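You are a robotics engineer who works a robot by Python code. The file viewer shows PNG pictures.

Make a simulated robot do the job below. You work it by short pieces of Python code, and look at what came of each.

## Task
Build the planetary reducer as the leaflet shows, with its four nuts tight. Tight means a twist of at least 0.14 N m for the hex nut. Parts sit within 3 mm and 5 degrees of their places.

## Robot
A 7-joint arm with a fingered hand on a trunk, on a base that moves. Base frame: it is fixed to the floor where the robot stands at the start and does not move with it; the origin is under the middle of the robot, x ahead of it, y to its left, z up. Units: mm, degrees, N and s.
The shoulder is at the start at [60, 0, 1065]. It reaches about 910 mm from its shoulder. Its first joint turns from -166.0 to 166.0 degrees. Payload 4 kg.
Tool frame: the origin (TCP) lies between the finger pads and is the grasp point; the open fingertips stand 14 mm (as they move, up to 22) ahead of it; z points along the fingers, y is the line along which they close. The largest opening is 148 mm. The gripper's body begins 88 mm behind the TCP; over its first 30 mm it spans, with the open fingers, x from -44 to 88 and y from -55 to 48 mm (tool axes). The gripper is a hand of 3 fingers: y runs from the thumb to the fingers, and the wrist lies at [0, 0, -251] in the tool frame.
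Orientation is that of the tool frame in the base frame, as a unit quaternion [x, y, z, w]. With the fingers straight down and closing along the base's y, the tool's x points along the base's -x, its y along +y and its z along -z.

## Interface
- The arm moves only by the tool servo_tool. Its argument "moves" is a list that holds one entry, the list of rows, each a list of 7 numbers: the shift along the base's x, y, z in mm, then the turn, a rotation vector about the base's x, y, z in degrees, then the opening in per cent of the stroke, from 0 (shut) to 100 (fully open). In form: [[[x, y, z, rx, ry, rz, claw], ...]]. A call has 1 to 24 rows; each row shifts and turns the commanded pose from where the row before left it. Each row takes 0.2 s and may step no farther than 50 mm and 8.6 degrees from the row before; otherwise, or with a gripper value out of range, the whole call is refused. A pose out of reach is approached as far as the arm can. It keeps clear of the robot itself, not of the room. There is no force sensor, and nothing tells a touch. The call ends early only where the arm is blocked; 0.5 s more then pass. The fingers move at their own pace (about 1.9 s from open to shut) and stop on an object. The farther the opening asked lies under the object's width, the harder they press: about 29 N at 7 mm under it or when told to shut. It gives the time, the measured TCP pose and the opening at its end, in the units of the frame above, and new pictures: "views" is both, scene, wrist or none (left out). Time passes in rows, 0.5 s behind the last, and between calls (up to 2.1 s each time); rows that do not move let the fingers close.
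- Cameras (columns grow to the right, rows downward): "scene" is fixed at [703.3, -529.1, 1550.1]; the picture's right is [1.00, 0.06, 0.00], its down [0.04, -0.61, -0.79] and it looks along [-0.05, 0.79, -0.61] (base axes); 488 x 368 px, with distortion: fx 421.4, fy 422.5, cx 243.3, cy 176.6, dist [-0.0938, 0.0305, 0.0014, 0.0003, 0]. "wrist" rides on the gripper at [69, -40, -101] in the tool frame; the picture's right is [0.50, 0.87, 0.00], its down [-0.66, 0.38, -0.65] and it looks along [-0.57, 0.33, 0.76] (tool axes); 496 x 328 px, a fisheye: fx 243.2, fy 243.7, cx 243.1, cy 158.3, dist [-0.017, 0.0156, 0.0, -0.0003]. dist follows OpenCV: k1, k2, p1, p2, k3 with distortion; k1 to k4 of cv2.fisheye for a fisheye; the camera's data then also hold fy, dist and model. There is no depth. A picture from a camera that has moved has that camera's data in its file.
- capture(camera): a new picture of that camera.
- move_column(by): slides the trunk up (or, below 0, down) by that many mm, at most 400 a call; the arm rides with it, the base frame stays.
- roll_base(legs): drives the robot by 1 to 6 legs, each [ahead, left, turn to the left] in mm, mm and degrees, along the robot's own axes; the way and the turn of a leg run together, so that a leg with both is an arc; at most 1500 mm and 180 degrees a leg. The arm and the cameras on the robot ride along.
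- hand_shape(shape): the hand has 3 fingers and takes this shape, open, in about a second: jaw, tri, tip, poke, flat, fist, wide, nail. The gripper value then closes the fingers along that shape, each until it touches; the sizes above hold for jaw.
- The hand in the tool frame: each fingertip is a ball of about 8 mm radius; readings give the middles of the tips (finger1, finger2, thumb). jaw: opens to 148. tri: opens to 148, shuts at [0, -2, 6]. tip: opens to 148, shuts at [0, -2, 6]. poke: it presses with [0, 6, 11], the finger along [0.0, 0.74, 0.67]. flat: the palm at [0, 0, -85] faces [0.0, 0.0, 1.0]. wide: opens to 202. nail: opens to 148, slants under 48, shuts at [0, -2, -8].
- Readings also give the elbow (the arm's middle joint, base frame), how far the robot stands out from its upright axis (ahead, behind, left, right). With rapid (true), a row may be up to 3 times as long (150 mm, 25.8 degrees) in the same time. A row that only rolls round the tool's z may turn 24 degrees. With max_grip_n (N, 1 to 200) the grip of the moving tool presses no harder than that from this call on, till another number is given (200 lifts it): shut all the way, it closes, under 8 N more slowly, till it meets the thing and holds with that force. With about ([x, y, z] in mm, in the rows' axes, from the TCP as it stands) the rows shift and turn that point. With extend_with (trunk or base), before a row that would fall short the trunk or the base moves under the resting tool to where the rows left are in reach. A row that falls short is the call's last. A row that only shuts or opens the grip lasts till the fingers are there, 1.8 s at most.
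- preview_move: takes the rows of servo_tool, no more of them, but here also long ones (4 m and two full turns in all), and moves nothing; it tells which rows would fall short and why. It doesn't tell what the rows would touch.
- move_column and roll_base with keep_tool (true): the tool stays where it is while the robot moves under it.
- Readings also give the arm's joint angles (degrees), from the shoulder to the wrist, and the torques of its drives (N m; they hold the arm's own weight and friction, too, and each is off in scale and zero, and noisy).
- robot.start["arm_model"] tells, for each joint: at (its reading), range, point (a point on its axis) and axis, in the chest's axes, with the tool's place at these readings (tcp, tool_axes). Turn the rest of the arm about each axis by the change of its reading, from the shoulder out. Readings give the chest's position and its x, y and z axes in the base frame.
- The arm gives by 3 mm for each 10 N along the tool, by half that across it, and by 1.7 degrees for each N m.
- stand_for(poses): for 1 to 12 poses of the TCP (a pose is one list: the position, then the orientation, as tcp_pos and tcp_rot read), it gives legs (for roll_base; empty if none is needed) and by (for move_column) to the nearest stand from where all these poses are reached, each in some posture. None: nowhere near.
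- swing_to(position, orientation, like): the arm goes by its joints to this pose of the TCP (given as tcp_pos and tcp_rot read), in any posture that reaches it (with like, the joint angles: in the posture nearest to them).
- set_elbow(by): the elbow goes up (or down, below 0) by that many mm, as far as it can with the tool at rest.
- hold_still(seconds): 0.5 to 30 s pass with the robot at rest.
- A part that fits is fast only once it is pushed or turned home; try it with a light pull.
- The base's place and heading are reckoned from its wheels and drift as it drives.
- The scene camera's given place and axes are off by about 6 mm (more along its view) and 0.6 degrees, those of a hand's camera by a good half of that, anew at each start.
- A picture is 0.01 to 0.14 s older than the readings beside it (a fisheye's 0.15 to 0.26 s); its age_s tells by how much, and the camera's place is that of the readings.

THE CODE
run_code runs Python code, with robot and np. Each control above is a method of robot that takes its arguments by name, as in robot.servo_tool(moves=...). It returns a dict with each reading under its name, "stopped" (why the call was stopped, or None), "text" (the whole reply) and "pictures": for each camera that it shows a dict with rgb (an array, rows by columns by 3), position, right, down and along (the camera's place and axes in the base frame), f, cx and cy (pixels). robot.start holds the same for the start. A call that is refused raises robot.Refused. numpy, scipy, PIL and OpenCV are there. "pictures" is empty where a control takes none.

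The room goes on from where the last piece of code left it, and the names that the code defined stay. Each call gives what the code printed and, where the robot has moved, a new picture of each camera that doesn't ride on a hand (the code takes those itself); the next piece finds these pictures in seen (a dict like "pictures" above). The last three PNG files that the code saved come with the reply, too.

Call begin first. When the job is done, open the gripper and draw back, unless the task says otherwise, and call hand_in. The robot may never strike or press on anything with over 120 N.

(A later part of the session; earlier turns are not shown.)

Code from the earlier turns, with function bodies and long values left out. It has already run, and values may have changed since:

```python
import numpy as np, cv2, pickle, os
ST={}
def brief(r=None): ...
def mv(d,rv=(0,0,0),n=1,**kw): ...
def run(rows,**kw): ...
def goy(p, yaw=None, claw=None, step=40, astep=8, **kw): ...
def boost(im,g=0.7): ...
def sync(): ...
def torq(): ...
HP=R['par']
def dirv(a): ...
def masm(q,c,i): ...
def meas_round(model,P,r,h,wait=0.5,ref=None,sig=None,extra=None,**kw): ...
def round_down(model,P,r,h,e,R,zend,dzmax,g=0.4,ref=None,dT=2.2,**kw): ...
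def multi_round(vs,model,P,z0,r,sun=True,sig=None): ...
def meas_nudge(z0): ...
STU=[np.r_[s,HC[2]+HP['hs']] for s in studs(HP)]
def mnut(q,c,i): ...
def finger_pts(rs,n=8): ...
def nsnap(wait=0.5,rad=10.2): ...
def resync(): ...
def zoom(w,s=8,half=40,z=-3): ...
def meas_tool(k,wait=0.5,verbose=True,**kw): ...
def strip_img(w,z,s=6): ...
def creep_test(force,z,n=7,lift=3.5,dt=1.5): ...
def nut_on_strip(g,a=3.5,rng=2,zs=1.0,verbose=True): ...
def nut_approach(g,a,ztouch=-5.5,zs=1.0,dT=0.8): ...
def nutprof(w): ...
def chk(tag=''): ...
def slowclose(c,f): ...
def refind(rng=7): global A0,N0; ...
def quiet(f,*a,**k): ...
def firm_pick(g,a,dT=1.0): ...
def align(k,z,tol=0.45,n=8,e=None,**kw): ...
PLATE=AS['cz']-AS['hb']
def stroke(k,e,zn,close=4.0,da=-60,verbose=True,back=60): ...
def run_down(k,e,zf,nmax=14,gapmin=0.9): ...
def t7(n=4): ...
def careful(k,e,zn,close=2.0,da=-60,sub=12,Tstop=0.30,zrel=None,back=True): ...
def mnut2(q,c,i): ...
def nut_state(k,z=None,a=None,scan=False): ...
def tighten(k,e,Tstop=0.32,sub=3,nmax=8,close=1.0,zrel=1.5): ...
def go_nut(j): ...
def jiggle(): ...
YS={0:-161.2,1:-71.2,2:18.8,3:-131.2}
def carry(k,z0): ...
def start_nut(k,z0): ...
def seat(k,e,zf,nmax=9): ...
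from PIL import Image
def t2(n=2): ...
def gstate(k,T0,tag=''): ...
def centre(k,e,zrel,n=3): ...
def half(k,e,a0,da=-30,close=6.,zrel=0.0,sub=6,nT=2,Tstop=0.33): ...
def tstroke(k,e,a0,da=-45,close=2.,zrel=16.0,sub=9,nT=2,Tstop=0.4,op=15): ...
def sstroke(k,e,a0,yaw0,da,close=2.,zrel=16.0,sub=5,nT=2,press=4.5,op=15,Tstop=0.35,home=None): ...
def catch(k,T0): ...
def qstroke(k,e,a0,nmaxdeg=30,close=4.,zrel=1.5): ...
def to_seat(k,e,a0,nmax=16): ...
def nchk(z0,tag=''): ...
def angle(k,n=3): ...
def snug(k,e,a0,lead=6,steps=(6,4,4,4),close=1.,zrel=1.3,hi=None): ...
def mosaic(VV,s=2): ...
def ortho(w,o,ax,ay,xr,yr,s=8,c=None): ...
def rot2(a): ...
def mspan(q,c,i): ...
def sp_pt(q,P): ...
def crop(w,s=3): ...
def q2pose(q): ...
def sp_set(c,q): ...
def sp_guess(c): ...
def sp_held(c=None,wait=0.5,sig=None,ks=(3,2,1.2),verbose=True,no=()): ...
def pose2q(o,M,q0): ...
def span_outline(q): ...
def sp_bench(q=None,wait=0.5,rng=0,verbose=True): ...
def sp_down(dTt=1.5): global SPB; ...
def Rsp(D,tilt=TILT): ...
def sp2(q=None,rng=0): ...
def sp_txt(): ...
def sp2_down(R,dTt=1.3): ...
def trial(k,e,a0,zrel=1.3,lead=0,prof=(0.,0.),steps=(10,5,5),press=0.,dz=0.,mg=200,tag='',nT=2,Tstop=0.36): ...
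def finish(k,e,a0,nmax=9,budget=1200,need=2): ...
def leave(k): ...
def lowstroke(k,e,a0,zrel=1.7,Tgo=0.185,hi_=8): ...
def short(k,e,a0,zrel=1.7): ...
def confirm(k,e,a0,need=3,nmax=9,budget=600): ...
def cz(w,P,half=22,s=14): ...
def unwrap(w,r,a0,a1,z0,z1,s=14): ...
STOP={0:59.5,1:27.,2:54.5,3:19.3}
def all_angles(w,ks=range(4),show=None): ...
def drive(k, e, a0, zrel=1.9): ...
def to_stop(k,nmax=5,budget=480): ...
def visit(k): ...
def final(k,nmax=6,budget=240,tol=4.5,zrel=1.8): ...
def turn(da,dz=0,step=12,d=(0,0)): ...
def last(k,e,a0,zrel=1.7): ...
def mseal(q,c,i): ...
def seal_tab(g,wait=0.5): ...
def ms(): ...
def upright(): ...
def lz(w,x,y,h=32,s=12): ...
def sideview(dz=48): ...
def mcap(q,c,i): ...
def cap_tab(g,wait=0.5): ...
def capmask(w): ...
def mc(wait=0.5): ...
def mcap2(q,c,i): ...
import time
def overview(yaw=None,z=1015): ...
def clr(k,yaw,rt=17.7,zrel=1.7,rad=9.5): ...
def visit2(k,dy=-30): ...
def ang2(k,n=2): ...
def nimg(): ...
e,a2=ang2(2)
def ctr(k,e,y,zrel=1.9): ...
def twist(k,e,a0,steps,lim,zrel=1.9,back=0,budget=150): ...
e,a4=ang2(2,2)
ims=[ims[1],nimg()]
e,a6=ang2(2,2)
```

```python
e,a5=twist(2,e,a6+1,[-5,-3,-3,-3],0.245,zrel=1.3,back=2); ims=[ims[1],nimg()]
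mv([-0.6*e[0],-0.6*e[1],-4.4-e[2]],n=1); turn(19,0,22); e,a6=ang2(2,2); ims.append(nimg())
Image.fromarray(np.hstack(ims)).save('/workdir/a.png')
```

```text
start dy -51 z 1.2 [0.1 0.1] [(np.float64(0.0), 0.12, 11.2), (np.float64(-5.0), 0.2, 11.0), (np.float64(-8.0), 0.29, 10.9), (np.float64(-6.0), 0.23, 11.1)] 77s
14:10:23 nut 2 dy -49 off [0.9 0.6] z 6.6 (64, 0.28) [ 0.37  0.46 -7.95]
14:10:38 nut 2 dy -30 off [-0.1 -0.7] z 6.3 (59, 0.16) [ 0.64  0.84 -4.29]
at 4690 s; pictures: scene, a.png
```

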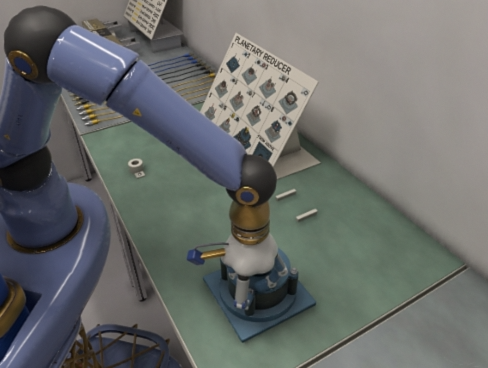

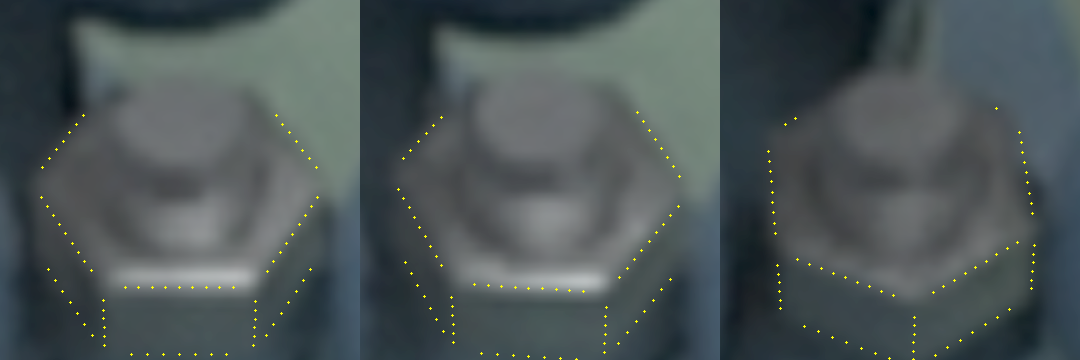

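```python
def leave2(k):
    c=ST['claw']; d=dirv(HP['ha']+90*k)*6; run([[0,0,7,0,0,0,c]]*2+[[d[0]/2,d[1]/2,12,0,0,0,c]]*2+[[0,0,(1018-ST['cp'][2]-38)/2,0,0,0,c]]*2)
leave2(2); brief()
w,im=overview(-86); Image.fromarray(im).save('/workdir/a.png')
```

```text
t 4692.0 p [679.5, -67.7, 1018.6] q [0.102, 0.995, 0.0, -0.001] w 19.0 J [120.0, 25.9, 26.1, 96.5, -12.9, 60.4, -85.4] stop None
14:11 off the stop: {0: (-2.1, (62, 0.13)), 1: (3.0, (69, 0.23)), 2: (0.1, (70, 0.25)), 3: (3.0, (70, 0.28))}
at 4701 s; pictures: scene, a.png
```

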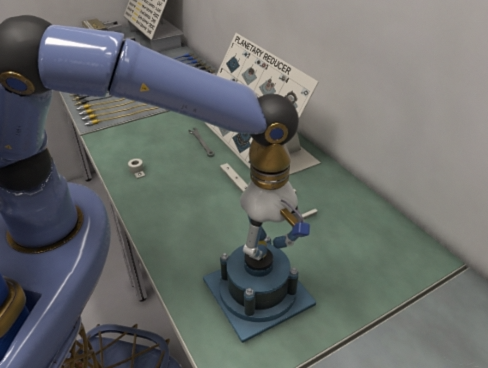

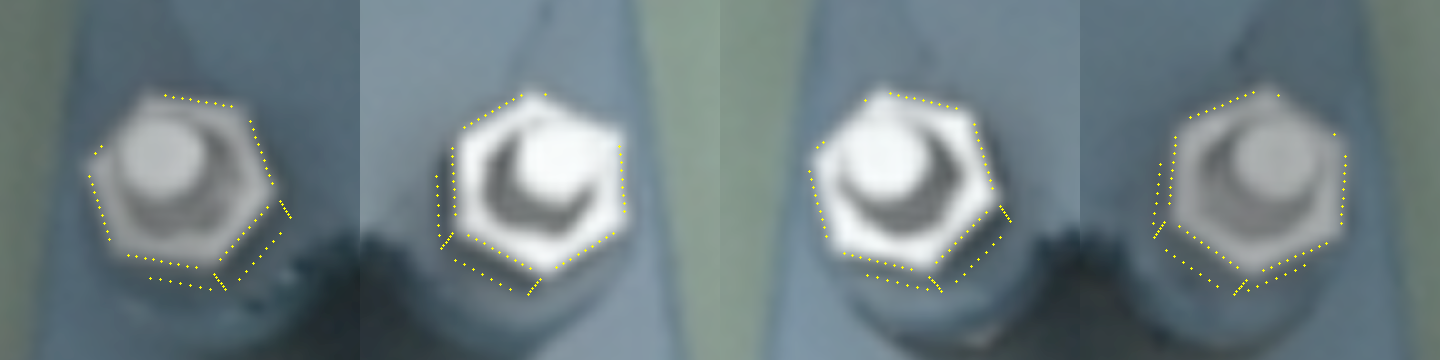

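```python
e,a0=visit2(1); ims=[nimg()]
e,a5=twist(1,e,a0,[-5,-3,-3,-3],0.245,zrel=1.3,back=2); ims.append(nimg())
mv([-0.6*e[0],-0.6*e[1],-4.4-e[2]],n=1); turn(19,0,22); e,a6=ang2(1,2); ims.append(nimg())
Image.fromarray(np.hstack(ims)).save('/workdir/a.png')
```

```text
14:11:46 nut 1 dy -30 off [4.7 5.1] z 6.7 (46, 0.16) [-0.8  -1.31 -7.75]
start dy -47 z 1.1 [0.1 0.1] [(np.float64(0.0), -0.01, 10.8), (np.float64(-5.0), 0.1, 10.7), (np.float64(-3.0), -0.03, 10.2)] 305s
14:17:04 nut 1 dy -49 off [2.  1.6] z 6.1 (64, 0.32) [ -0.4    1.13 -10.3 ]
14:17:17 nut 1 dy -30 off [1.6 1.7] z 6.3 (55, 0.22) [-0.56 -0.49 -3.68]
at 4728 s; pictures: scene, a.png
```

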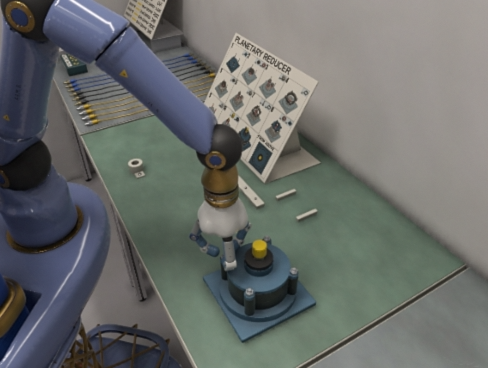

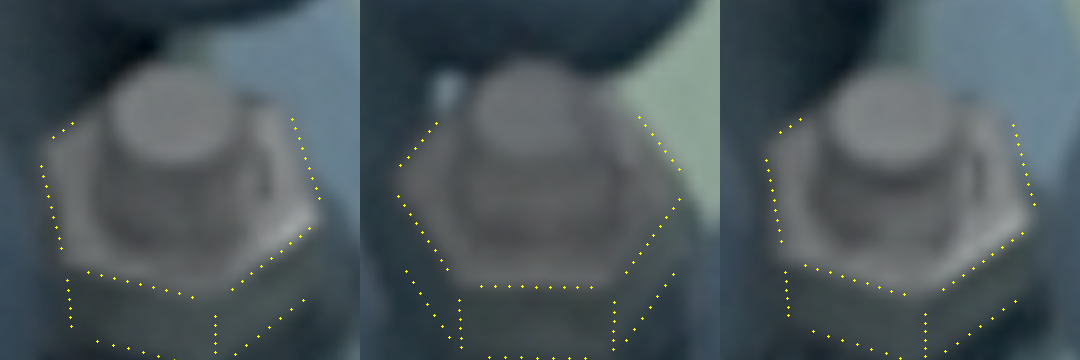

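```python
def twist2(k,e,a0,steps=(10,3,3),lim=0.235,zrel=1.6,back=3,ymax=-3):
    t0=time.time(); hi=YS[k]+ymax; y=hi-((hi-(a0-30))%60)
    if k==3 and y<YS[k]-53: y=min(y+60,YS[k])
    e,d=ctr(k,e,y,zrel); z0=e[2]+STU[k][2]-PLATE; lag=ST['p'][2]-ST['cp'][2]; t1=time.time()-t0
    if lag>0.5: d[2]=max(d[2],0)+0.6*(lag-0.5)
    pre=[[0,0,0,0,0,y-ST['yaw'],13.],[d[0],d[1],d[2],0,0,0,13.]]+[[0,0,0,0,0,0,0.]]*2; ST['yaw']=y; ST['claw']=0.; out=[]
    for i,s in enumerate(steps):
        run((pre if i==0 else [])+[[0,0,0,0,0,-s,0.]],max_grip_n=200); ST['yaw']-=s
        t=np.array(ST['r']['fingertips']); out.append((float(round(ST['yaw']-y,1)),float(torq()[6]),round(float(np.hypot(t[:,0],t[:,1]).mean()),1)))
        if out[-1][1]>lim or out[-1][2]<10.0 or out[-1][1]<max(o[1] for o in out)-0.05: break
    ST['yaw']+=back; b=YS[k]-30-ST['yaw']; n=int(np.ceil(abs(b)/20))
    run([[0,0,0,0,0,back,0.],[0,0,0,0,0,0,13.],[0,0,5.5,0,0,0,13.]]+[[0,0,0,0,0,b/n,13.]]*n); ST['claw']=13.; ST['yaw']+=b
    print('start dy %.0f z %.1f lag %.1f'%(y-YS[k],z0,lag),np.round(e[:2],1),out,'%.0f/%.0fs'%(t1,time.time()-t0))
    return ang2(k)
e,a6=twist2(1,e,a6); ims=[ims[-1],nimg()]
Image.fromarray(np.hstack(ims)).save('/workdir/a.png')
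```

```text
start dy -50 z 1.1 lag -0.1 [ 0.6 -0.4] [(-10.0, 0.1, 11.4), (-13.0, 0.2, 11.1), (-16.0, 0.2, 11.1)] 99/143s
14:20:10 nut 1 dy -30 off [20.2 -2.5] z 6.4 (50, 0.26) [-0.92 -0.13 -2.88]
at 4739 s; pictures: scene, a.png
```

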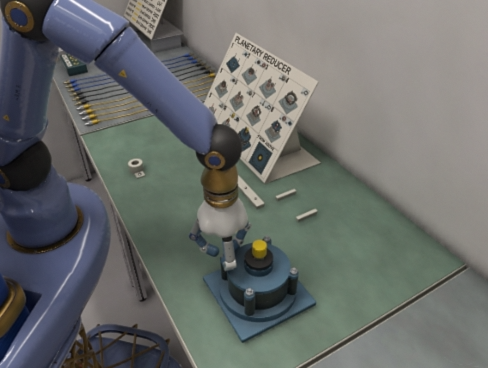

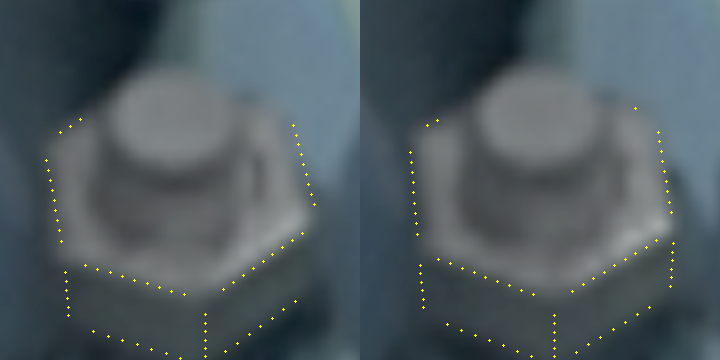

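```python
t0=time.time(); e,a=ang2(1,2); leave2(1); brief()
w,im=overview(-86); Image.fromarray(im).save('/workdir/a.png'); print(time.time()-t0)
```

```text
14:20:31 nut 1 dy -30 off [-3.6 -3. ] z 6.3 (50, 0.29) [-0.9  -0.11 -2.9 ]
t 4741.3 p [618.8, 18.4, 1017.7] q [0.776, 0.63, 0.002, -0.001] w 19.0 J [100.8, 12.4, 11.2, 113.8, -2.6, 53.9, 6.0] stop None
14:20 off the stop: {0: (-1.5, (59, 0.23)), 1: (-2.2, (71, 0.13)), 2: (3.6, (72, 0.22)), 3: (24.5, (62, 0.2))}
37.382577896118164
at 4749 s; pictures: scene, a.png
```

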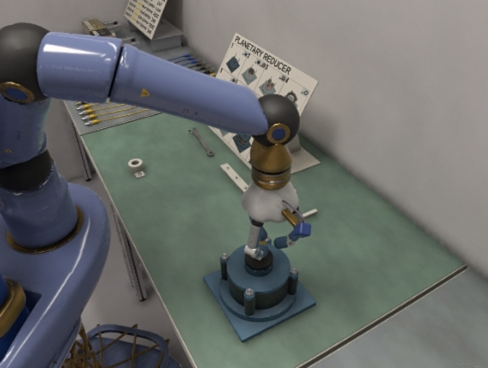

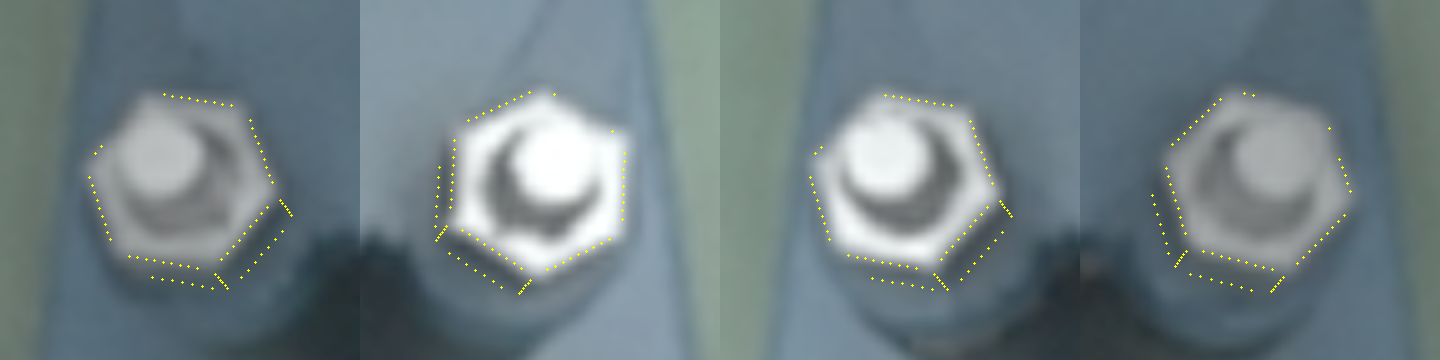

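```python
def ystart(k,a,ymax=0):
    hi=YS[k]+ymax; y=hi-((hi-(a-30))%60)
    if y<YS[k]-55: y=min(y+60,YS[k]+1)
    return y
def hover(k,y):
    s=STU[k]; phi=HP['ha']+90*k
    goy(np.r_[s[:2],1018],y,step=45,astep=8.5); sync()
    goy(np.r_[(s+dirv(phi)*3)[:2],985],step=15); goy(s+[0,0,14],step=14); e=meas_tool(k,verbose=False,skip=(k,))
    mv([-0.8*e[0],-0.8*e[1],3-e[2]],n=2); e=meas_tool(k,wait=0,verbose=False,skip=(k,))
    mv([-0.6*e[0],-0.6*e[1],0.85*(-3.5-e[2])],n=2); return meas_tool(k,wait=0,verbose=False,skip=(k,))
def ctr2(k,e,lo=1.35,hi=2.05,nmax=12):
    H=STU[k][2]-PLATE; log=[]
    for j in range(nmax):
        z=e[2]+H; log.append('%.1f/%.1f'%(z,np.hypot(*e[:2])))
        if lo-0.35<=z<=hi and np.hypot(*e[:2])<0.9: break
        dz=0 if lo<=z<=hi else (-min(2.5,max(0.35,0.5*(z-(lo+hi)/2))) if z>hi else 0.8)
        g=0.6 if np.hypot(*e[:2])>0.45 else 0
        t1=time.time(); mv([-g*e[0],-g*e[1],dz]); log[-1]+='(%.0fs)'%(time.time()-t1); e=meas_tool(k,wait=0,verbose=False,skip=(k,))
    print('   ',' '.join(log)); return e
def twist3(k,e,steps=(10,3,3),lim=0.235,back=3,**kw):
    t0=time.time(); y=ST['yaw']; e=ctr2(k,e,**kw); z0=e[2]+STU[k][2]-PLATE; lag=ST['p'][2]-ST['cp'][2]; t1=time.time()-t0
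    pre=[[0,0,0,0,0,0,0.]]*2; ST['claw']=0.; out=[]
    for i,s in enumerate(steps):
        n=int(np.ceil(s/12)); run((pre if i==0 else [])+[[0,0,0,0,0,-s/n,0.]]*n,max_grip_n=200); ST['yaw']-=s
        t=np.array(ST['r']['fingertips']); out.append((float(round(ST['yaw']-y,1)),float(torq()[6]),round(float(np.hypot(t[:,0],t[:,1]).mean()),1)))
        if out[-1][1]>lim or out[-1][2]<9.7 or out[-1][1]<max(o[1] for o in out)-0.05: break
    ST['yaw']+=back; b=YS[k]-30-ST['yaw']; n=int(np.ceil(abs(b)/20+1e-3))
    run(([[0,0,0,0,0,back,0.]] if back else [])+[[0,0,0,0,0,0,13.],[0,0,6,0,0,0,13.]]+[[0,0,0,0,0,b/n,13.]]*n); ST['claw']=13.; ST['yaw']+=b
    print('start dy %.0f z %.1f lag %.1f'%(y-YS[k],z0,lag),np.round(e[:2],1),out,'%.0f/%.0fs'%(t1,time.time()-t0))
    return ang2(k)
y=ystart(3,STOP[3]+23.5); print(y-YS[3])
e=hover(3,y); e,a=ang2(3,1); ims=[nimg()]
e,a=twist3(3,e,steps=(29,3,3)); ims.append(nimg())
Image.fromarray(np.hstack(ims)).save('/workdir/a.png')
```

```text
-36.0
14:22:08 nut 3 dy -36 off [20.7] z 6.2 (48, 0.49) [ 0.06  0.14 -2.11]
    9.4/0.2(1s) 7.7/0.3(1s) 5.8/0.2(1s) 3.3/0.8(0s) 1.8/0.4
start dy -36 z 1.8 lag 1.1 [-0.4 -0.1] [(-29.0, 0.11, 9.1)] 20/68s
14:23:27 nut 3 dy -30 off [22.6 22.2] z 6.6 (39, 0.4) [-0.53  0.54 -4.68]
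at 4768 s; pictures: scene, a.png
```

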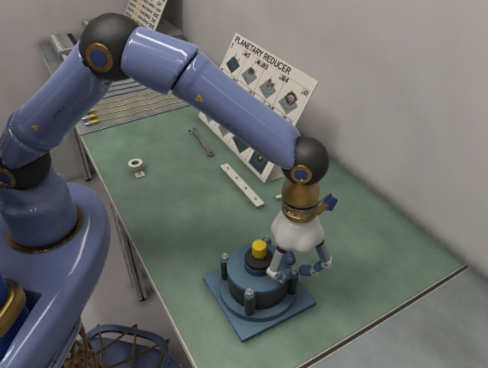

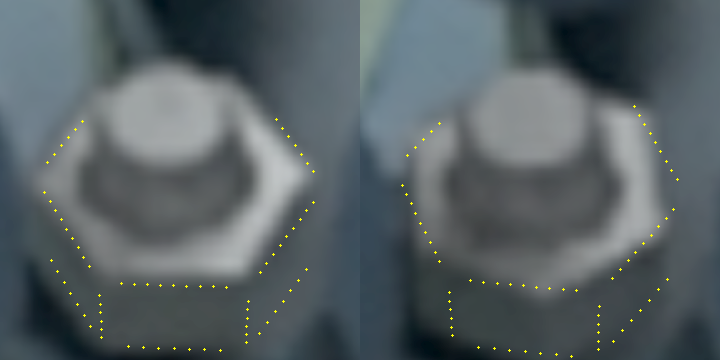

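```python
def ang3(k,guess,n=2):
    A=[]
    for i in range(n):
        e,z,a,R=nut_state(k,PLATE+6.5,a=STOP[k]+guess,scan=False); A.append((a-STOP[k]+15)%60-15)
    print(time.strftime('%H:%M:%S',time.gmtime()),'nut',k,'dy %.0f'%(ST['yaw']-YS[k]),'off',np.round(A,1),'z %.1f'%(z-PLATE),R['q'],e); ST['Rn']=R
    return e,STOP[k]+np.mean(A)
e,a=ang3(3,2,1); ims=[nimg()]
turn(29,0,15); e,a=ang3(3,2,2); ims.append(nimg())
Image.fromarray(np.hstack(ims)).save('/workdir/a.png')
```

```text
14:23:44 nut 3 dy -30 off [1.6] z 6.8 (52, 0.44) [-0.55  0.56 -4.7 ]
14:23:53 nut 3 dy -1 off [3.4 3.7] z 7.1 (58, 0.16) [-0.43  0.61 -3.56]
at 4770 s; pictures: scene, a.png
```

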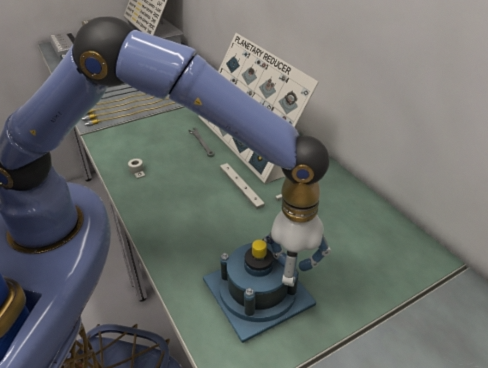

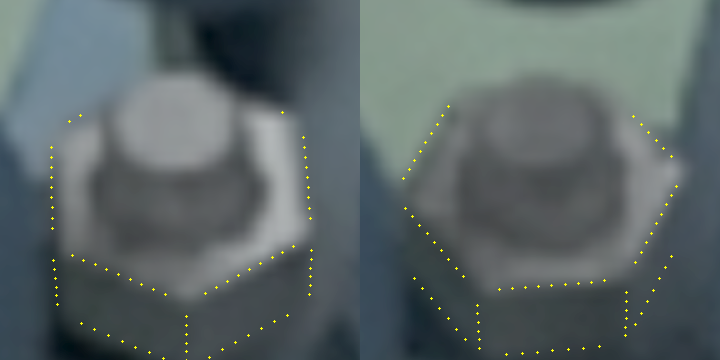

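```python
_ang2=ang2
def ang2(k,n=2): return ang3(k,0,n)
e,a=twist3(3,e,steps=(7,3,3),lo=1.3,hi=1.8); ims=[ims[0],nimg()]
Image.fromarray(np.hstack(ims)).save('/workdir/a.png')
```

```text
8.0/0.7(1s) 7.4/0.7(1s) 5.2/0.3(1s) 2.1/0.8(1s) 1.5/0.7
start dy -1 z 1.5 lag 2.8 [-0.2 -0.7] [(-7.0, 0.13, 10.3), (-10.0, 0.2, 10.8), (-13.0, 0.14, 10.8)] 20/71s
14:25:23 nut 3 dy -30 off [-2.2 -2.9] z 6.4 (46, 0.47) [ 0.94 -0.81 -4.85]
at 4778 s; pictures: scene, a.png
```

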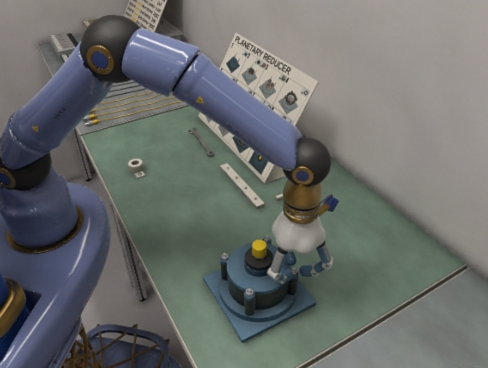

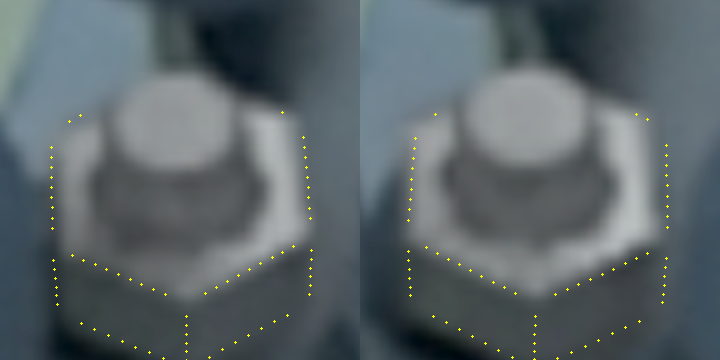

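```python
t0=time.time(); leave2(3); brief()
w,im=overview(-86); Image.fromarray(im).save('/workdir/a.png'); print(time.time()-t0)
```

```text
t 4779.4 p [766.4, -10.9, 1020.3] q [0.988, 0.155, 0.0, -0.001] w 19.9 J [88.5, 35.9, -4.8, 76.5, 3.2, 67.8, 61.0] stop None
14:25 off the stop: {0: (-2.1, (57, 0.2)), 1: (0.5, (70, 0.25)), 2: (3.7, (70, 0.28)), 3: (1.8, (67, 0.28))}
22.368024349212646
at 4788 s; pictures: scene, a.png
```

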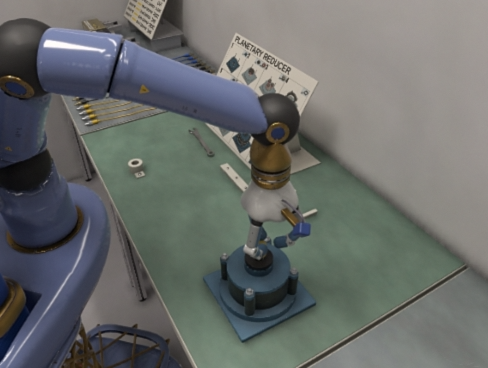

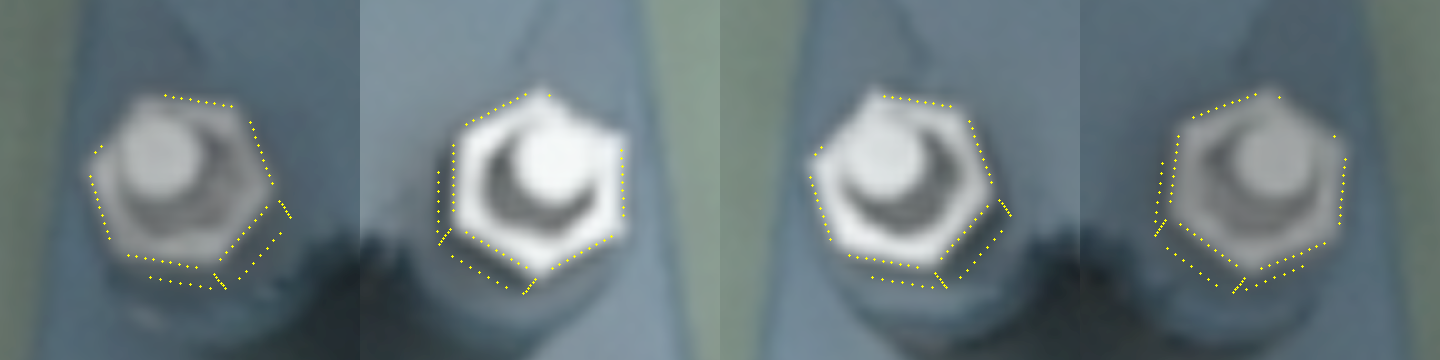

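```python
def twist4(k,e,steps=(6,3,3),lim=0.25,back=3,dz=-0.5,**kw):
    t0=time.time(); y=ST['yaw']; e=ctr2(k,e,**kw); z0=e[2]+STU[k][2]-PLATE; lag=ST['p'][2]-ST['cp'][2]; t1=time.time()-t0
    pre=[[0,0,0,0,0,0,0.]]*4; ST['claw']=0.; out=[]; Z=0; p0=ST['p'][2]
    for i,s in enumerate(steps):
        n=int(np.ceil(s/8)); run((pre if i==0 else [])+[[0,0,dz/n,0,0,-s/n,0.]]*n,max_grip_n=200); ST['yaw']-=s; Z+=dz
        t=np.array(ST['r']['fingertips']); out.append((float(round(ST['yaw']-y,1)),float(torq()[6]),round(float(np.hypot(t[:,0],t[:,1]).mean()),1),round(float(ST['p'][2]-p0),1)))
        if out[-1][1]>lim or out[-1][2]<9.7 or out[-1][1]<max(o[1] for o in out)-0.05: break
    ST['yaw']+=back; b=YS[k]-30-ST['yaw']; n=int(np.ceil(abs(b)/20+1e-3))
    run([[0,0,-Z+0.5,0,0,back,0.],[0,0,0,0,0,0,13.],[0,0,6,0,0,0,13.]]+[[0,0,0,0,0,b/n,13.]]*n); ST['claw']=13.; ST['yaw']+=b
    print('start dy %.0f z %.1f lag %.1f'%(y-YS[k],z0,lag),np.round(e[:2],1),out,'%.0f/%.0fs'%(t1,time.time()-t0))
    return ang2(k)
e=hover(3,YS[3]-0.5); e,a=ang2(3,1); ims=[nimg()]
e,a=twist4(3,e,lo=1.15,hi=1.55); ims.append(nimg())
Image.fromarray(np.hstack(ims)).save('/workdir/a.png')
```

```text
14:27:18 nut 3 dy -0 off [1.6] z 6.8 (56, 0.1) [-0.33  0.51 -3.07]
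    8.5/0.6(1s) 8.0/0.4(1s) 5.8/1.0(1s) 2.6/0.9(1s) 2.2/0.6(1s) 0.9/0.3
start dy -0 z 0.9 lag 1.0 [ 0.2 -0.2] [(-6.0, 0.26, 11.7, 2.6)] 23/47s
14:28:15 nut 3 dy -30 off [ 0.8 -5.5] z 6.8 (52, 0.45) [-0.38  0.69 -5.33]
at 4807 s; pictures: scene, a.png
```

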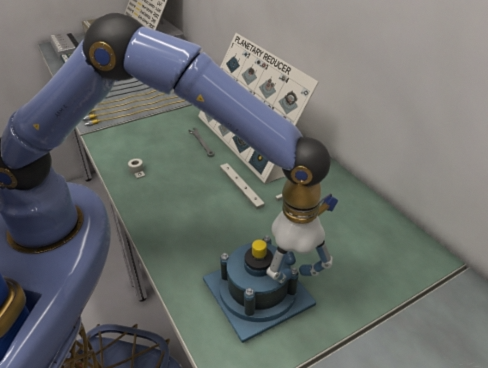

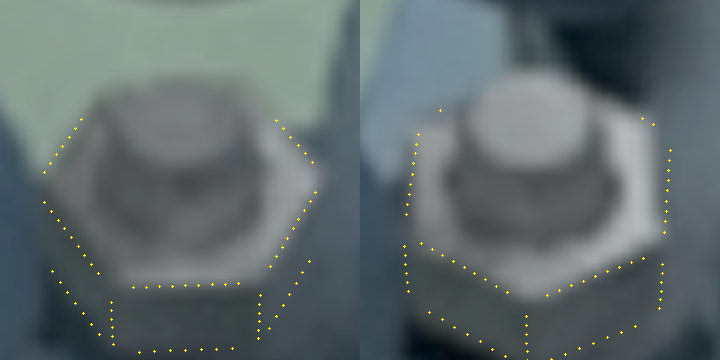

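```python
t0=time.time(); leave2(3); brief()
w,im=overview(-86); Image.fromarray(im).save('/workdir/a.png'); print(time.time()-t0)
```

```text
t 4808.5 p [764.3, -9.0, 1018.5] q [0.987, 0.159, -0.001, -0.002] w 19.6 J [87.1, 35.8, -6.9, 77.3, 4.5, 67.4, 59.9] stop None
14:28 off the stop: {0: (0.6, (62, 0.19)), 1: (-1.5, (75, 0.3)), 2: (8.0, (70, 0.26)), 3: (1.2, (68, 0.27))}
21.3550922870636
at 4817 s; pictures: scene, a.png
```

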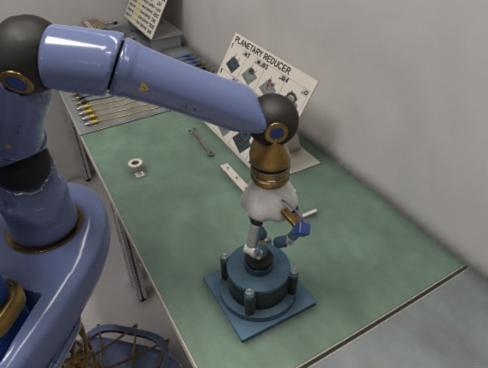

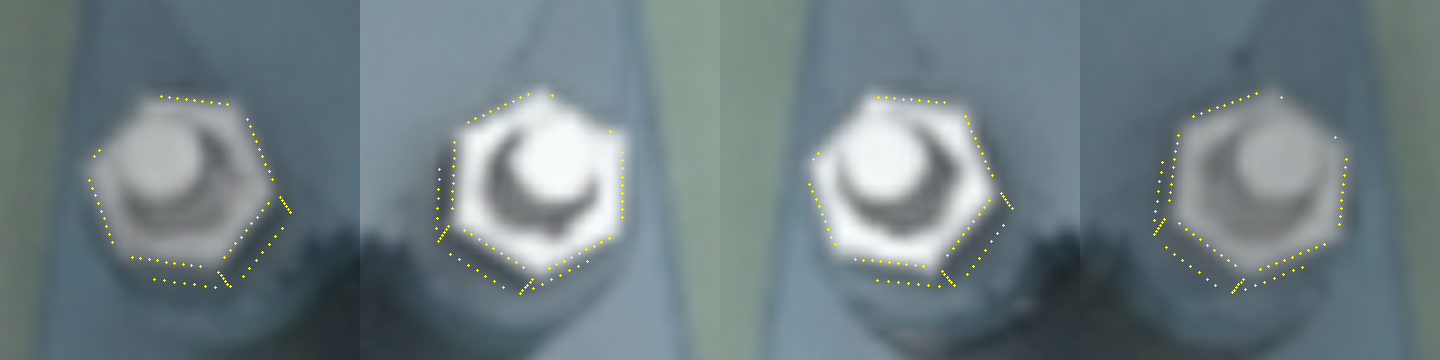

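```python
y=ystart(2,STOP[2]+7); print(y-YS[2])
e=hover(2,y); e,a=ang3(2,7,1); ims=[nimg()]
e,a=twist4(2,e,steps=(13,3,3),lim=0.225,lo=1.3,hi=1.7); ims.append(nimg())
Image.fromarray(np.hstack(ims)).save('/workdir/a.png')
```

```text
-47.3
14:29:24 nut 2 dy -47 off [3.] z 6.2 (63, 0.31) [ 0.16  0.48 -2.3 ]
    9.2/0.5(1s) 8.3/0.6(1s) 3.8/0.6(1s) 3.2/0.7(2s) 1.7/0.4
start dy -47 z 1.7 lag -0.5 [ 0.3 -0.3] [(-13.0, 0.1, 11.9, 5.8), (-16.0, 0.14, 10.8, 5.8), (-19.0, 0.16, 10.8, 5.7)] 21/88s
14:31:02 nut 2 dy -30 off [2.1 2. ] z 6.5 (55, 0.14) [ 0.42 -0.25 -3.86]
at 4834 s; pictures: scene, a.png
```

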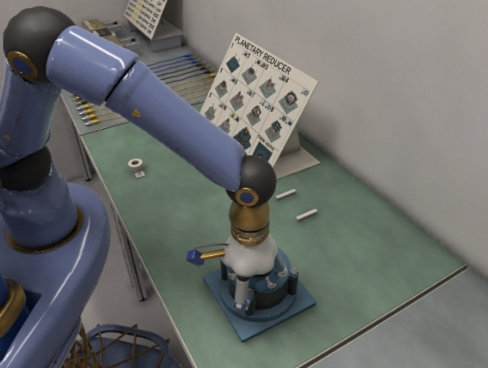

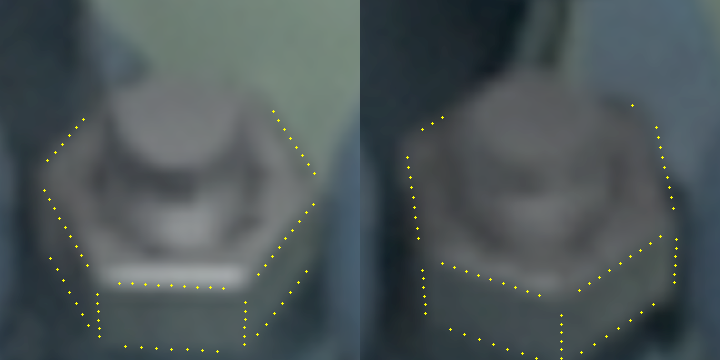

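```python
turn(YS[2]-53-ST['yaw'],0,22); e=meas_tool(2,verbose=False,skip=(2,))
e,a=twist4(2,e,steps=(6,3,3),lim=0.225,lo=1.2,hi=1.5,dz=-0.8); ims=[ims[-1],nimg()]
Image.fromarray(np.hstack(ims)).save('/workdir/a.png')
```

```text
7.2/0.3(1s) 5.9/0.3(1s) 4.6/1.2(7s) 1.6/1.1(75s) 1.2/0.3
start dy -53 z 1.2 lag 0.5 [ 0.  -0.3] [(-6.0, 0.03, 11.5, 6.2), (-9.0, 0.24, 11.6, 5.0)] 102/213s
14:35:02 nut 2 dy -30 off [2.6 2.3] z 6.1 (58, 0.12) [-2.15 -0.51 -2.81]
at 4847 s; pictures: scene, a.png
```

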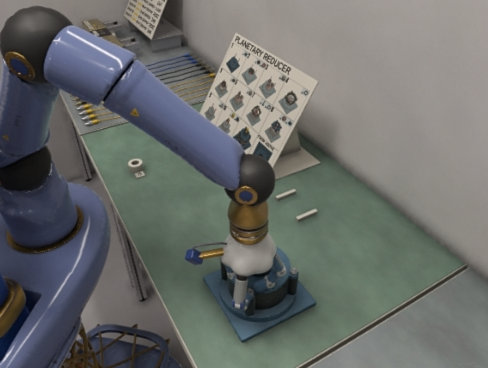

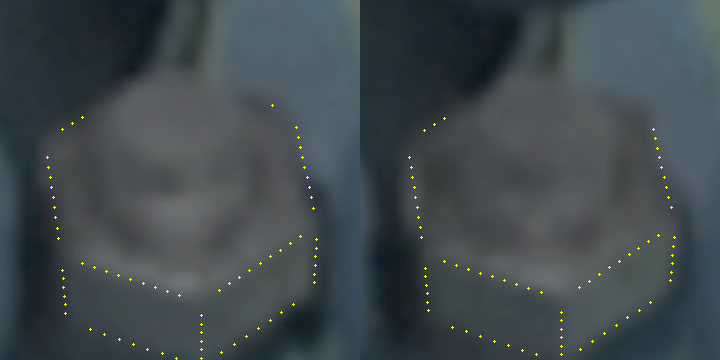

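```python
t0=time.time(); leave2(2); brief()
w,im=overview(-86); Image.fromarray(im).save('/workdir/a.png'); print(time.time()-t0)
```

```text
t 4848.9 p [676.4, -68.3, 1020.9] q [0.105, 0.994, -0.002, -0.001] w 19.3 J [120.1, 25.6, 25.9, 96.9, -12.8, 60.5, -85.5] stop None
14:35 off the stop: {0: (2.5, (64, 0.14)), 1: (1.2, (69, 0.19)), 2: (-0.0, (68, 0.27)), 3: (11.5, (66, 0.19))}
24.057254314422607
at 4858 s; pictures: scene, a.png
```

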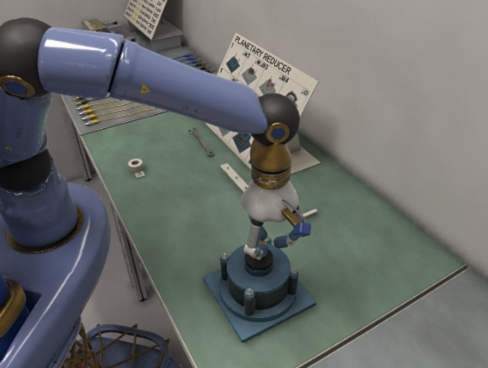

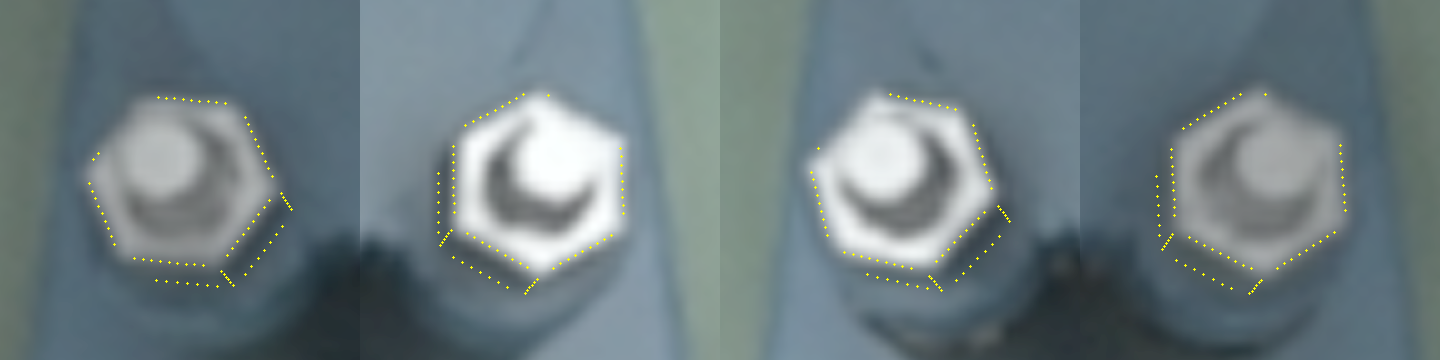

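```python
def ctr3(k,e,hi=3.0,nmax=10):
    H=STU[k][2]-PLATE; log=[]
    for j in range(nmax):
        z=e[2]+H; r=np.hypot(*e[:2]); log.append('%.1f/%.1f'%(z,r))
        if (z<=hi and r<0.8) or z<2.0: break
        dz=0 if z<=hi else -min(1.8,max(0.4,0.42*(z-2.4)))
        g=0.55 if r>0.45 else 0
        t1=time.time(); mv([-g*e[0],-g*e[1],dz]); log[-1]+='(%.0fs)'%(time.time()-t1); e=meas_tool(k,wait=0,verbose=False,skip=(k,))
    print('   ',' '.join(log)); return e
def twist5(k,e,steps=(9,3),lim=0.2,zt=1.4,back=2,guess=0):
    t0=time.time(); y=ST['yaw']; e=ctr3(k,e); z0=e[2]+STU[k][2]-PLATE; lag=ST['p'][2]-ST['cp'][2]; t1=time.time()-t0; c0=ST['r']['clock']
    d=min(zt-z0,-0.01); pre=[[-0.4*e[0],-0.4*e[1],d,0,0,0,13.],[0,0,0,0,0,0,0.]]; ST['claw']=0.; out=[]; p0=ST['p'][2]; T20=torq()[1]
    for i,s in enumerate(steps):
        n=int(np.ceil(s/8)); run((pre if i==0 else [])+[[0,0,0,0,0,-s/n,0.]]*n,max_grip_n=200); ST['yaw']-=s
        t=np.array(ST['r']['fingertips']); out.append(dict(a=float(round(ST['yaw']-y,1)),T=float(torq()[6]),r=round(float(np.hypot(t[:,0],t[:,1]).mean()),1),up=round(float(ST['p'][2]-p0),1),tz=round(float(t[:,2].mean()),1),dT2=round(float(torq()[1]-T20),1)))
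        if out[-1]['T']>lim or out[-1]['r']<9.9: break
    b=YS[k]-30-ST['yaw']; n=int(np.ceil(abs(b)/20+1e-3))
    run([[0,0,2,0,0,0,13.],[0,0,5,0,0,0,13.]]+[[0,0,0,0,0,b/n,13.]]*n); ST['claw']=13.; ST['yaw']+=b
    print('start dy %.0f z %.1f lag %.1f'%(y-YS[k],z0,lag),np.round(e[:2],1),out,'%.0f/%.0fs'%(t1,time.time()-t0),'sim %.1f'%(ST['r']['clock']-c0))
    return ang3(k,guess,1)
e=hover(3,YS[3]); e,a=ang3(3,11,1); ims=[nimg()]
e,a=twist5(3,e,steps=(15,3)); ims.append(nimg())
leave2(3); w,im=overview(-86); Image.fromarray(np.hstack(ims)).save('/workdir/a.png'); Image.fromarray(im).save('/workdir/b.png')
```

```text
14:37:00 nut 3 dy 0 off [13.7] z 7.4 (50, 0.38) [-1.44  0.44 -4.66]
    6.9/1.5(1s) 5.6/0.8(1s) 3.8/0.4(0s) 3.6/0.4(1s) 3.2/0.5(1s) 2.1/0.5
start dy 0 z 2.1 lag 1.9 [0.2 0.5] [{'a': -15.0, 'T': 0.15, 'r': 10.8, 'up': 1.6, 'tz': -8.5, 'dT2': 3.7}, {'a': -18.0, 'T': 0.04, 'r': 10.8, 'up': 1.5, 'tz': -8.5, 'dT2': 4.0}] 20/51s sim 3.3
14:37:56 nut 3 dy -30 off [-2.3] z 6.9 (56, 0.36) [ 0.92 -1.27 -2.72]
14:38 off the stop: {0: (-1.0, (65, 0.21)), 1: (0.9, (71, 0.19)), 2: (5.5, (72, 0.27)), 3: (3.7, (68, 0.26))}
at 4885 s; pictures: scene, a.png, b.png
```

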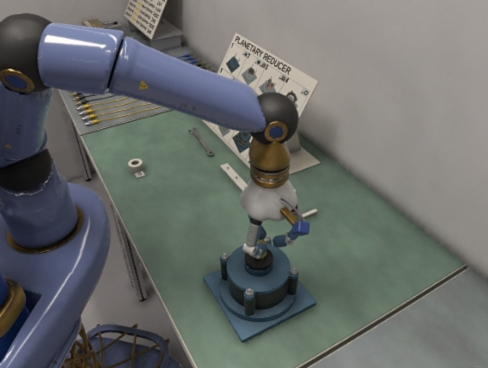

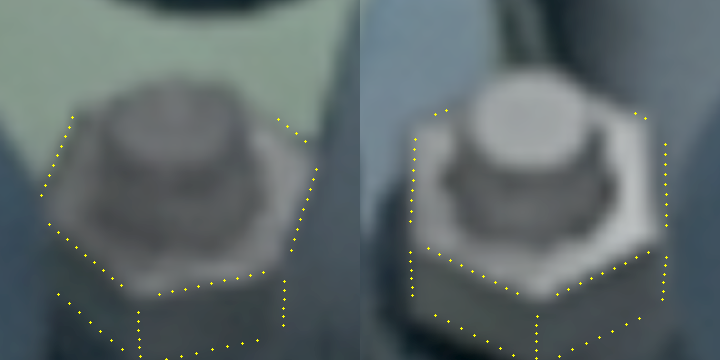

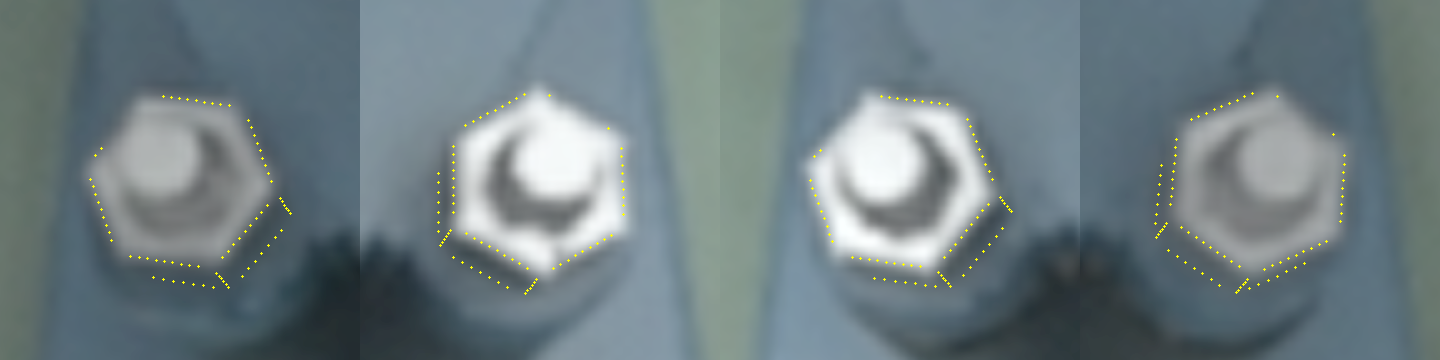

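```python
def twist6(k,e,steps,lim=9,zt=1.5,end=-30,guess=0,nclose=1):
    t0=time.time(); y=ST['yaw']; e=ctr3(k,e); z0=e[2]+STU[k][2]-PLATE; lag=ST['p'][2]-ST['cp'][2]; t1=time.time()-t0; c0=ST['r']['clock']
    d=min(zt-z0,-0.01); pre=[[-0.4*e[0],-0.4*e[1],d,0,0,0,13.]]+[[0,0,0,0,0,0,0.]]*nclose; ST['claw']=0.; out=[]; p0=ST['p'][2]; T20=torq()[1]; ws=[]
    for i,s in enumerate(steps):
        n=int(np.ceil(abs(s)/8)); r=run((pre if i==0 else [])+[[0,0,0,0,0,s/n,0.]]*n if s else pre,max_grip_n=200); ST['yaw']+=s; ws.append(nsnap(0))
        t=np.array(ST['r']['fingertips']); out.append((float(round(ST['yaw']-y,1)),float(torq()[6]),round(float(np.hypot(t[:,0],t[:,1]).mean()),1),round(float(ST['p'][2]-p0),1),round(float(torq()[1]-T20),1)))
        if abs(out[-1][1])>lim or out[-1][2]<9.7: break
    b=YS[k]+end-ST['yaw']; n=int(np.ceil(abs(b)/20+1e-3))
    run([[0,0,2,0,0,0,13.],[0,0,5,0,0,0,13.]]+[[0,0,0,0,0,b/n,13.]]*n); ST['claw']=13.; ST['yaw']+=b
    print('start dy %.0f z %.1f lag %.1f'%(y-YS[k],z0,lag),np.round(e[:2],1),'(turn,T7,r,up,dT2)',out,'%.0f/%.0fs'%(t1,time.time()-t0),'sim %.1f'%(ST['r']['clock']-c0))
    ST['ws']=ws; return ang3(k,guess,2)
def wsimg(ws): return np.hstack([cv2.resize(boost(w['rgb'][115:175,214:274]),(300,300),interpolation=cv2.INTER_CUBIC) for w in ws])
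e=hover(3,YS[3]-55.5); e,a=ang3(3,3,2); ims=[nimg()]
e,a=twist6(3,e,(0,3.5,3.5,3.5),lim=0.17,end=-55.5,guess=7); ims.append(nimg())
Image.fromarray(np.hstack(ims)).save('/workdir/a.png'); Image.fromarray(wsimg(ST['ws'])).save('/workdir/b.png')
```

```text
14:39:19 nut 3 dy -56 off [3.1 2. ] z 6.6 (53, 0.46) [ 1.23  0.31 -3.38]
    8.2/1.3(1s) 6.6/0.3(1s) 5.1/0.2(1s) 4.4/0.4(1s) 4.2/0.8(1s) 3.2/0.9(1s) 2.7/1.2(1s) 2.2/0.8
start dy -56 z 2.2 lag 0.3 [-0.7 -0.3] (turn,T7,r,up,dT2) [(0.0, 0.0, 10.8, 3.0, 5.1), (3.5, -0.05, 11.1, 2.9, 3.4), (7.0, -0.05, 11.0, 3.0, 3.3), (10.5, 0.04, 10.5, 3.0, 4.1)] 27/59s sim 3.9
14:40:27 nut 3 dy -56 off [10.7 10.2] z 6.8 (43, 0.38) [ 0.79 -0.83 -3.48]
at 4906 s; pictures: scene, a.png, b.png
```

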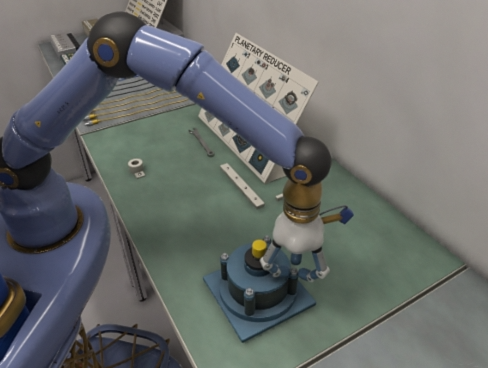

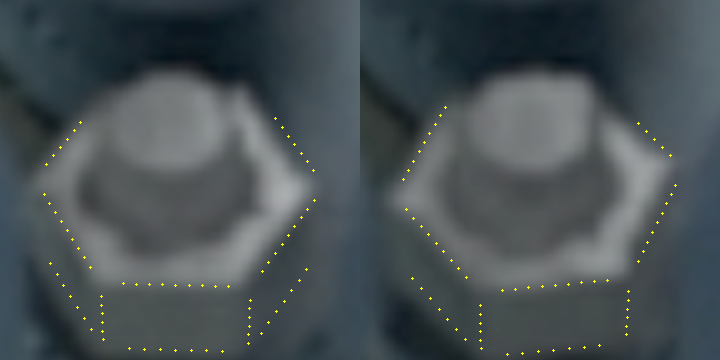

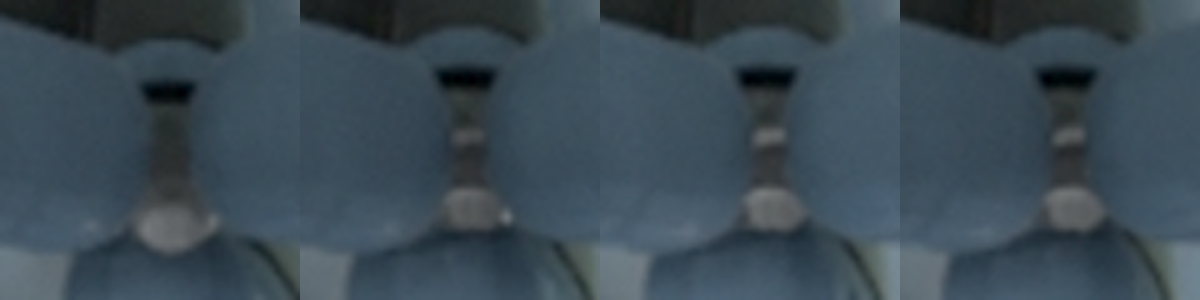

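```python
turn(YS[3]-49-ST['yaw'],0,22); e=meas_tool(3,verbose=False,skip=(3,))
e,a=twist6(3,e,(-3.5,-3.5,-4,-3.5,-3.5),lim=0.33,zt=0.7,end=-55.5,guess=0); ims=[ims[-1],nimg()]
Image.fromarray(np.hstack(ims)).save('/workdir/a.png'); Image.fromarray(wsimg(ST['ws'])).save('/workdir/b.png')
```

```text
8.7/0.9(1s) 7.6/0.7(1s) 8.9/3.0(1s) 4.4/1.0(0s) 3.8/1.4(1s) 1.7/1.9
start dy -49 z 1.7 lag 0.6 [-1.9 -0.2] (turn,T7,r,up,dT2) [(-3.5, 0.04, 10.6, 3.0, 4.0), (-7.0, 0.04, 10.6, 3.0, 4.0), (-11.0, 0.12, 10.5, 2.9, 4.9), (-14.5, 0.15, 10.6, 2.9, 4.6), (-18.0, 0.25, 11.0, 3.0, 4.3)] 19/70s sim 4.8
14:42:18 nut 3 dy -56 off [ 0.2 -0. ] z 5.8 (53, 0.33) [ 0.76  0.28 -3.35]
at 4916 s; pictures: scene, a.png, b.png
```

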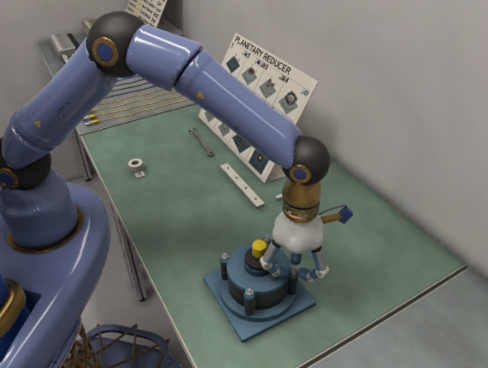

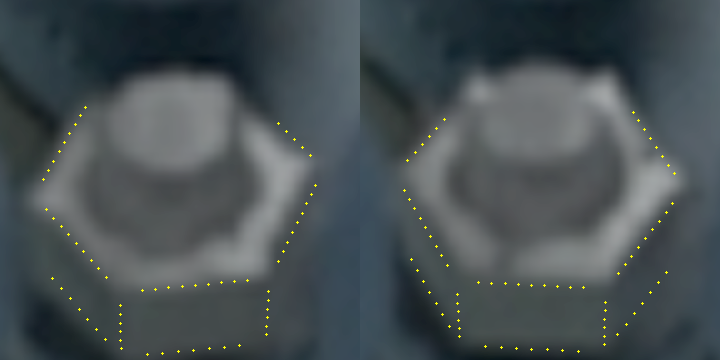

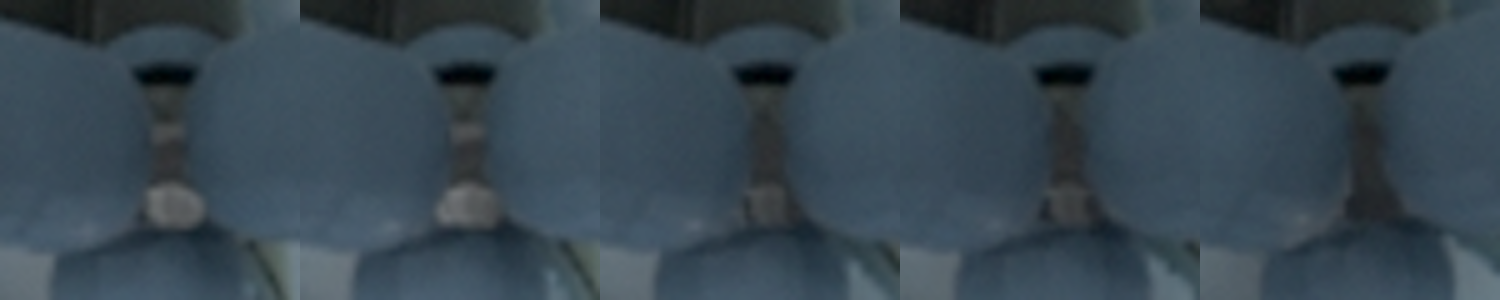

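```python
turn(YS[3]-57-ST['yaw'],0,22); e=meas_tool(3,verbose=False,skip=(3,))
e,a=twist6(3,e,(2.5,2.5,2.5),lim=0.115,zt=1.3,end=-55.5,guess=3); ims=[ims[-1],nimg()]
Image.fromarray(np.hstack(ims)).save('/workdir/a.png')
```

```text
8.1/0.4(1s) 8.0/0.3(0s) 6.2/0.1(1s) 4.3/0.4(1s) 2.9/0.9(1s) 1.8/0.4
start dy -57 z 1.8 lag 2.0 [0.4 0. ] (turn,T7,r,up,dT2) [(2.5, 0.02, 11.2, 4.1, 6.6), (5.0, 0.08, 11.2, 2.6, 5.2), (7.5, -0.02, 11.2, 2.6, 5.8)] 23/56s sim 4.0
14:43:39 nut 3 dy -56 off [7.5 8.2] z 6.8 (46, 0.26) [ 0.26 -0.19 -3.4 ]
at 4924 s; pictures: scene, a.png
```

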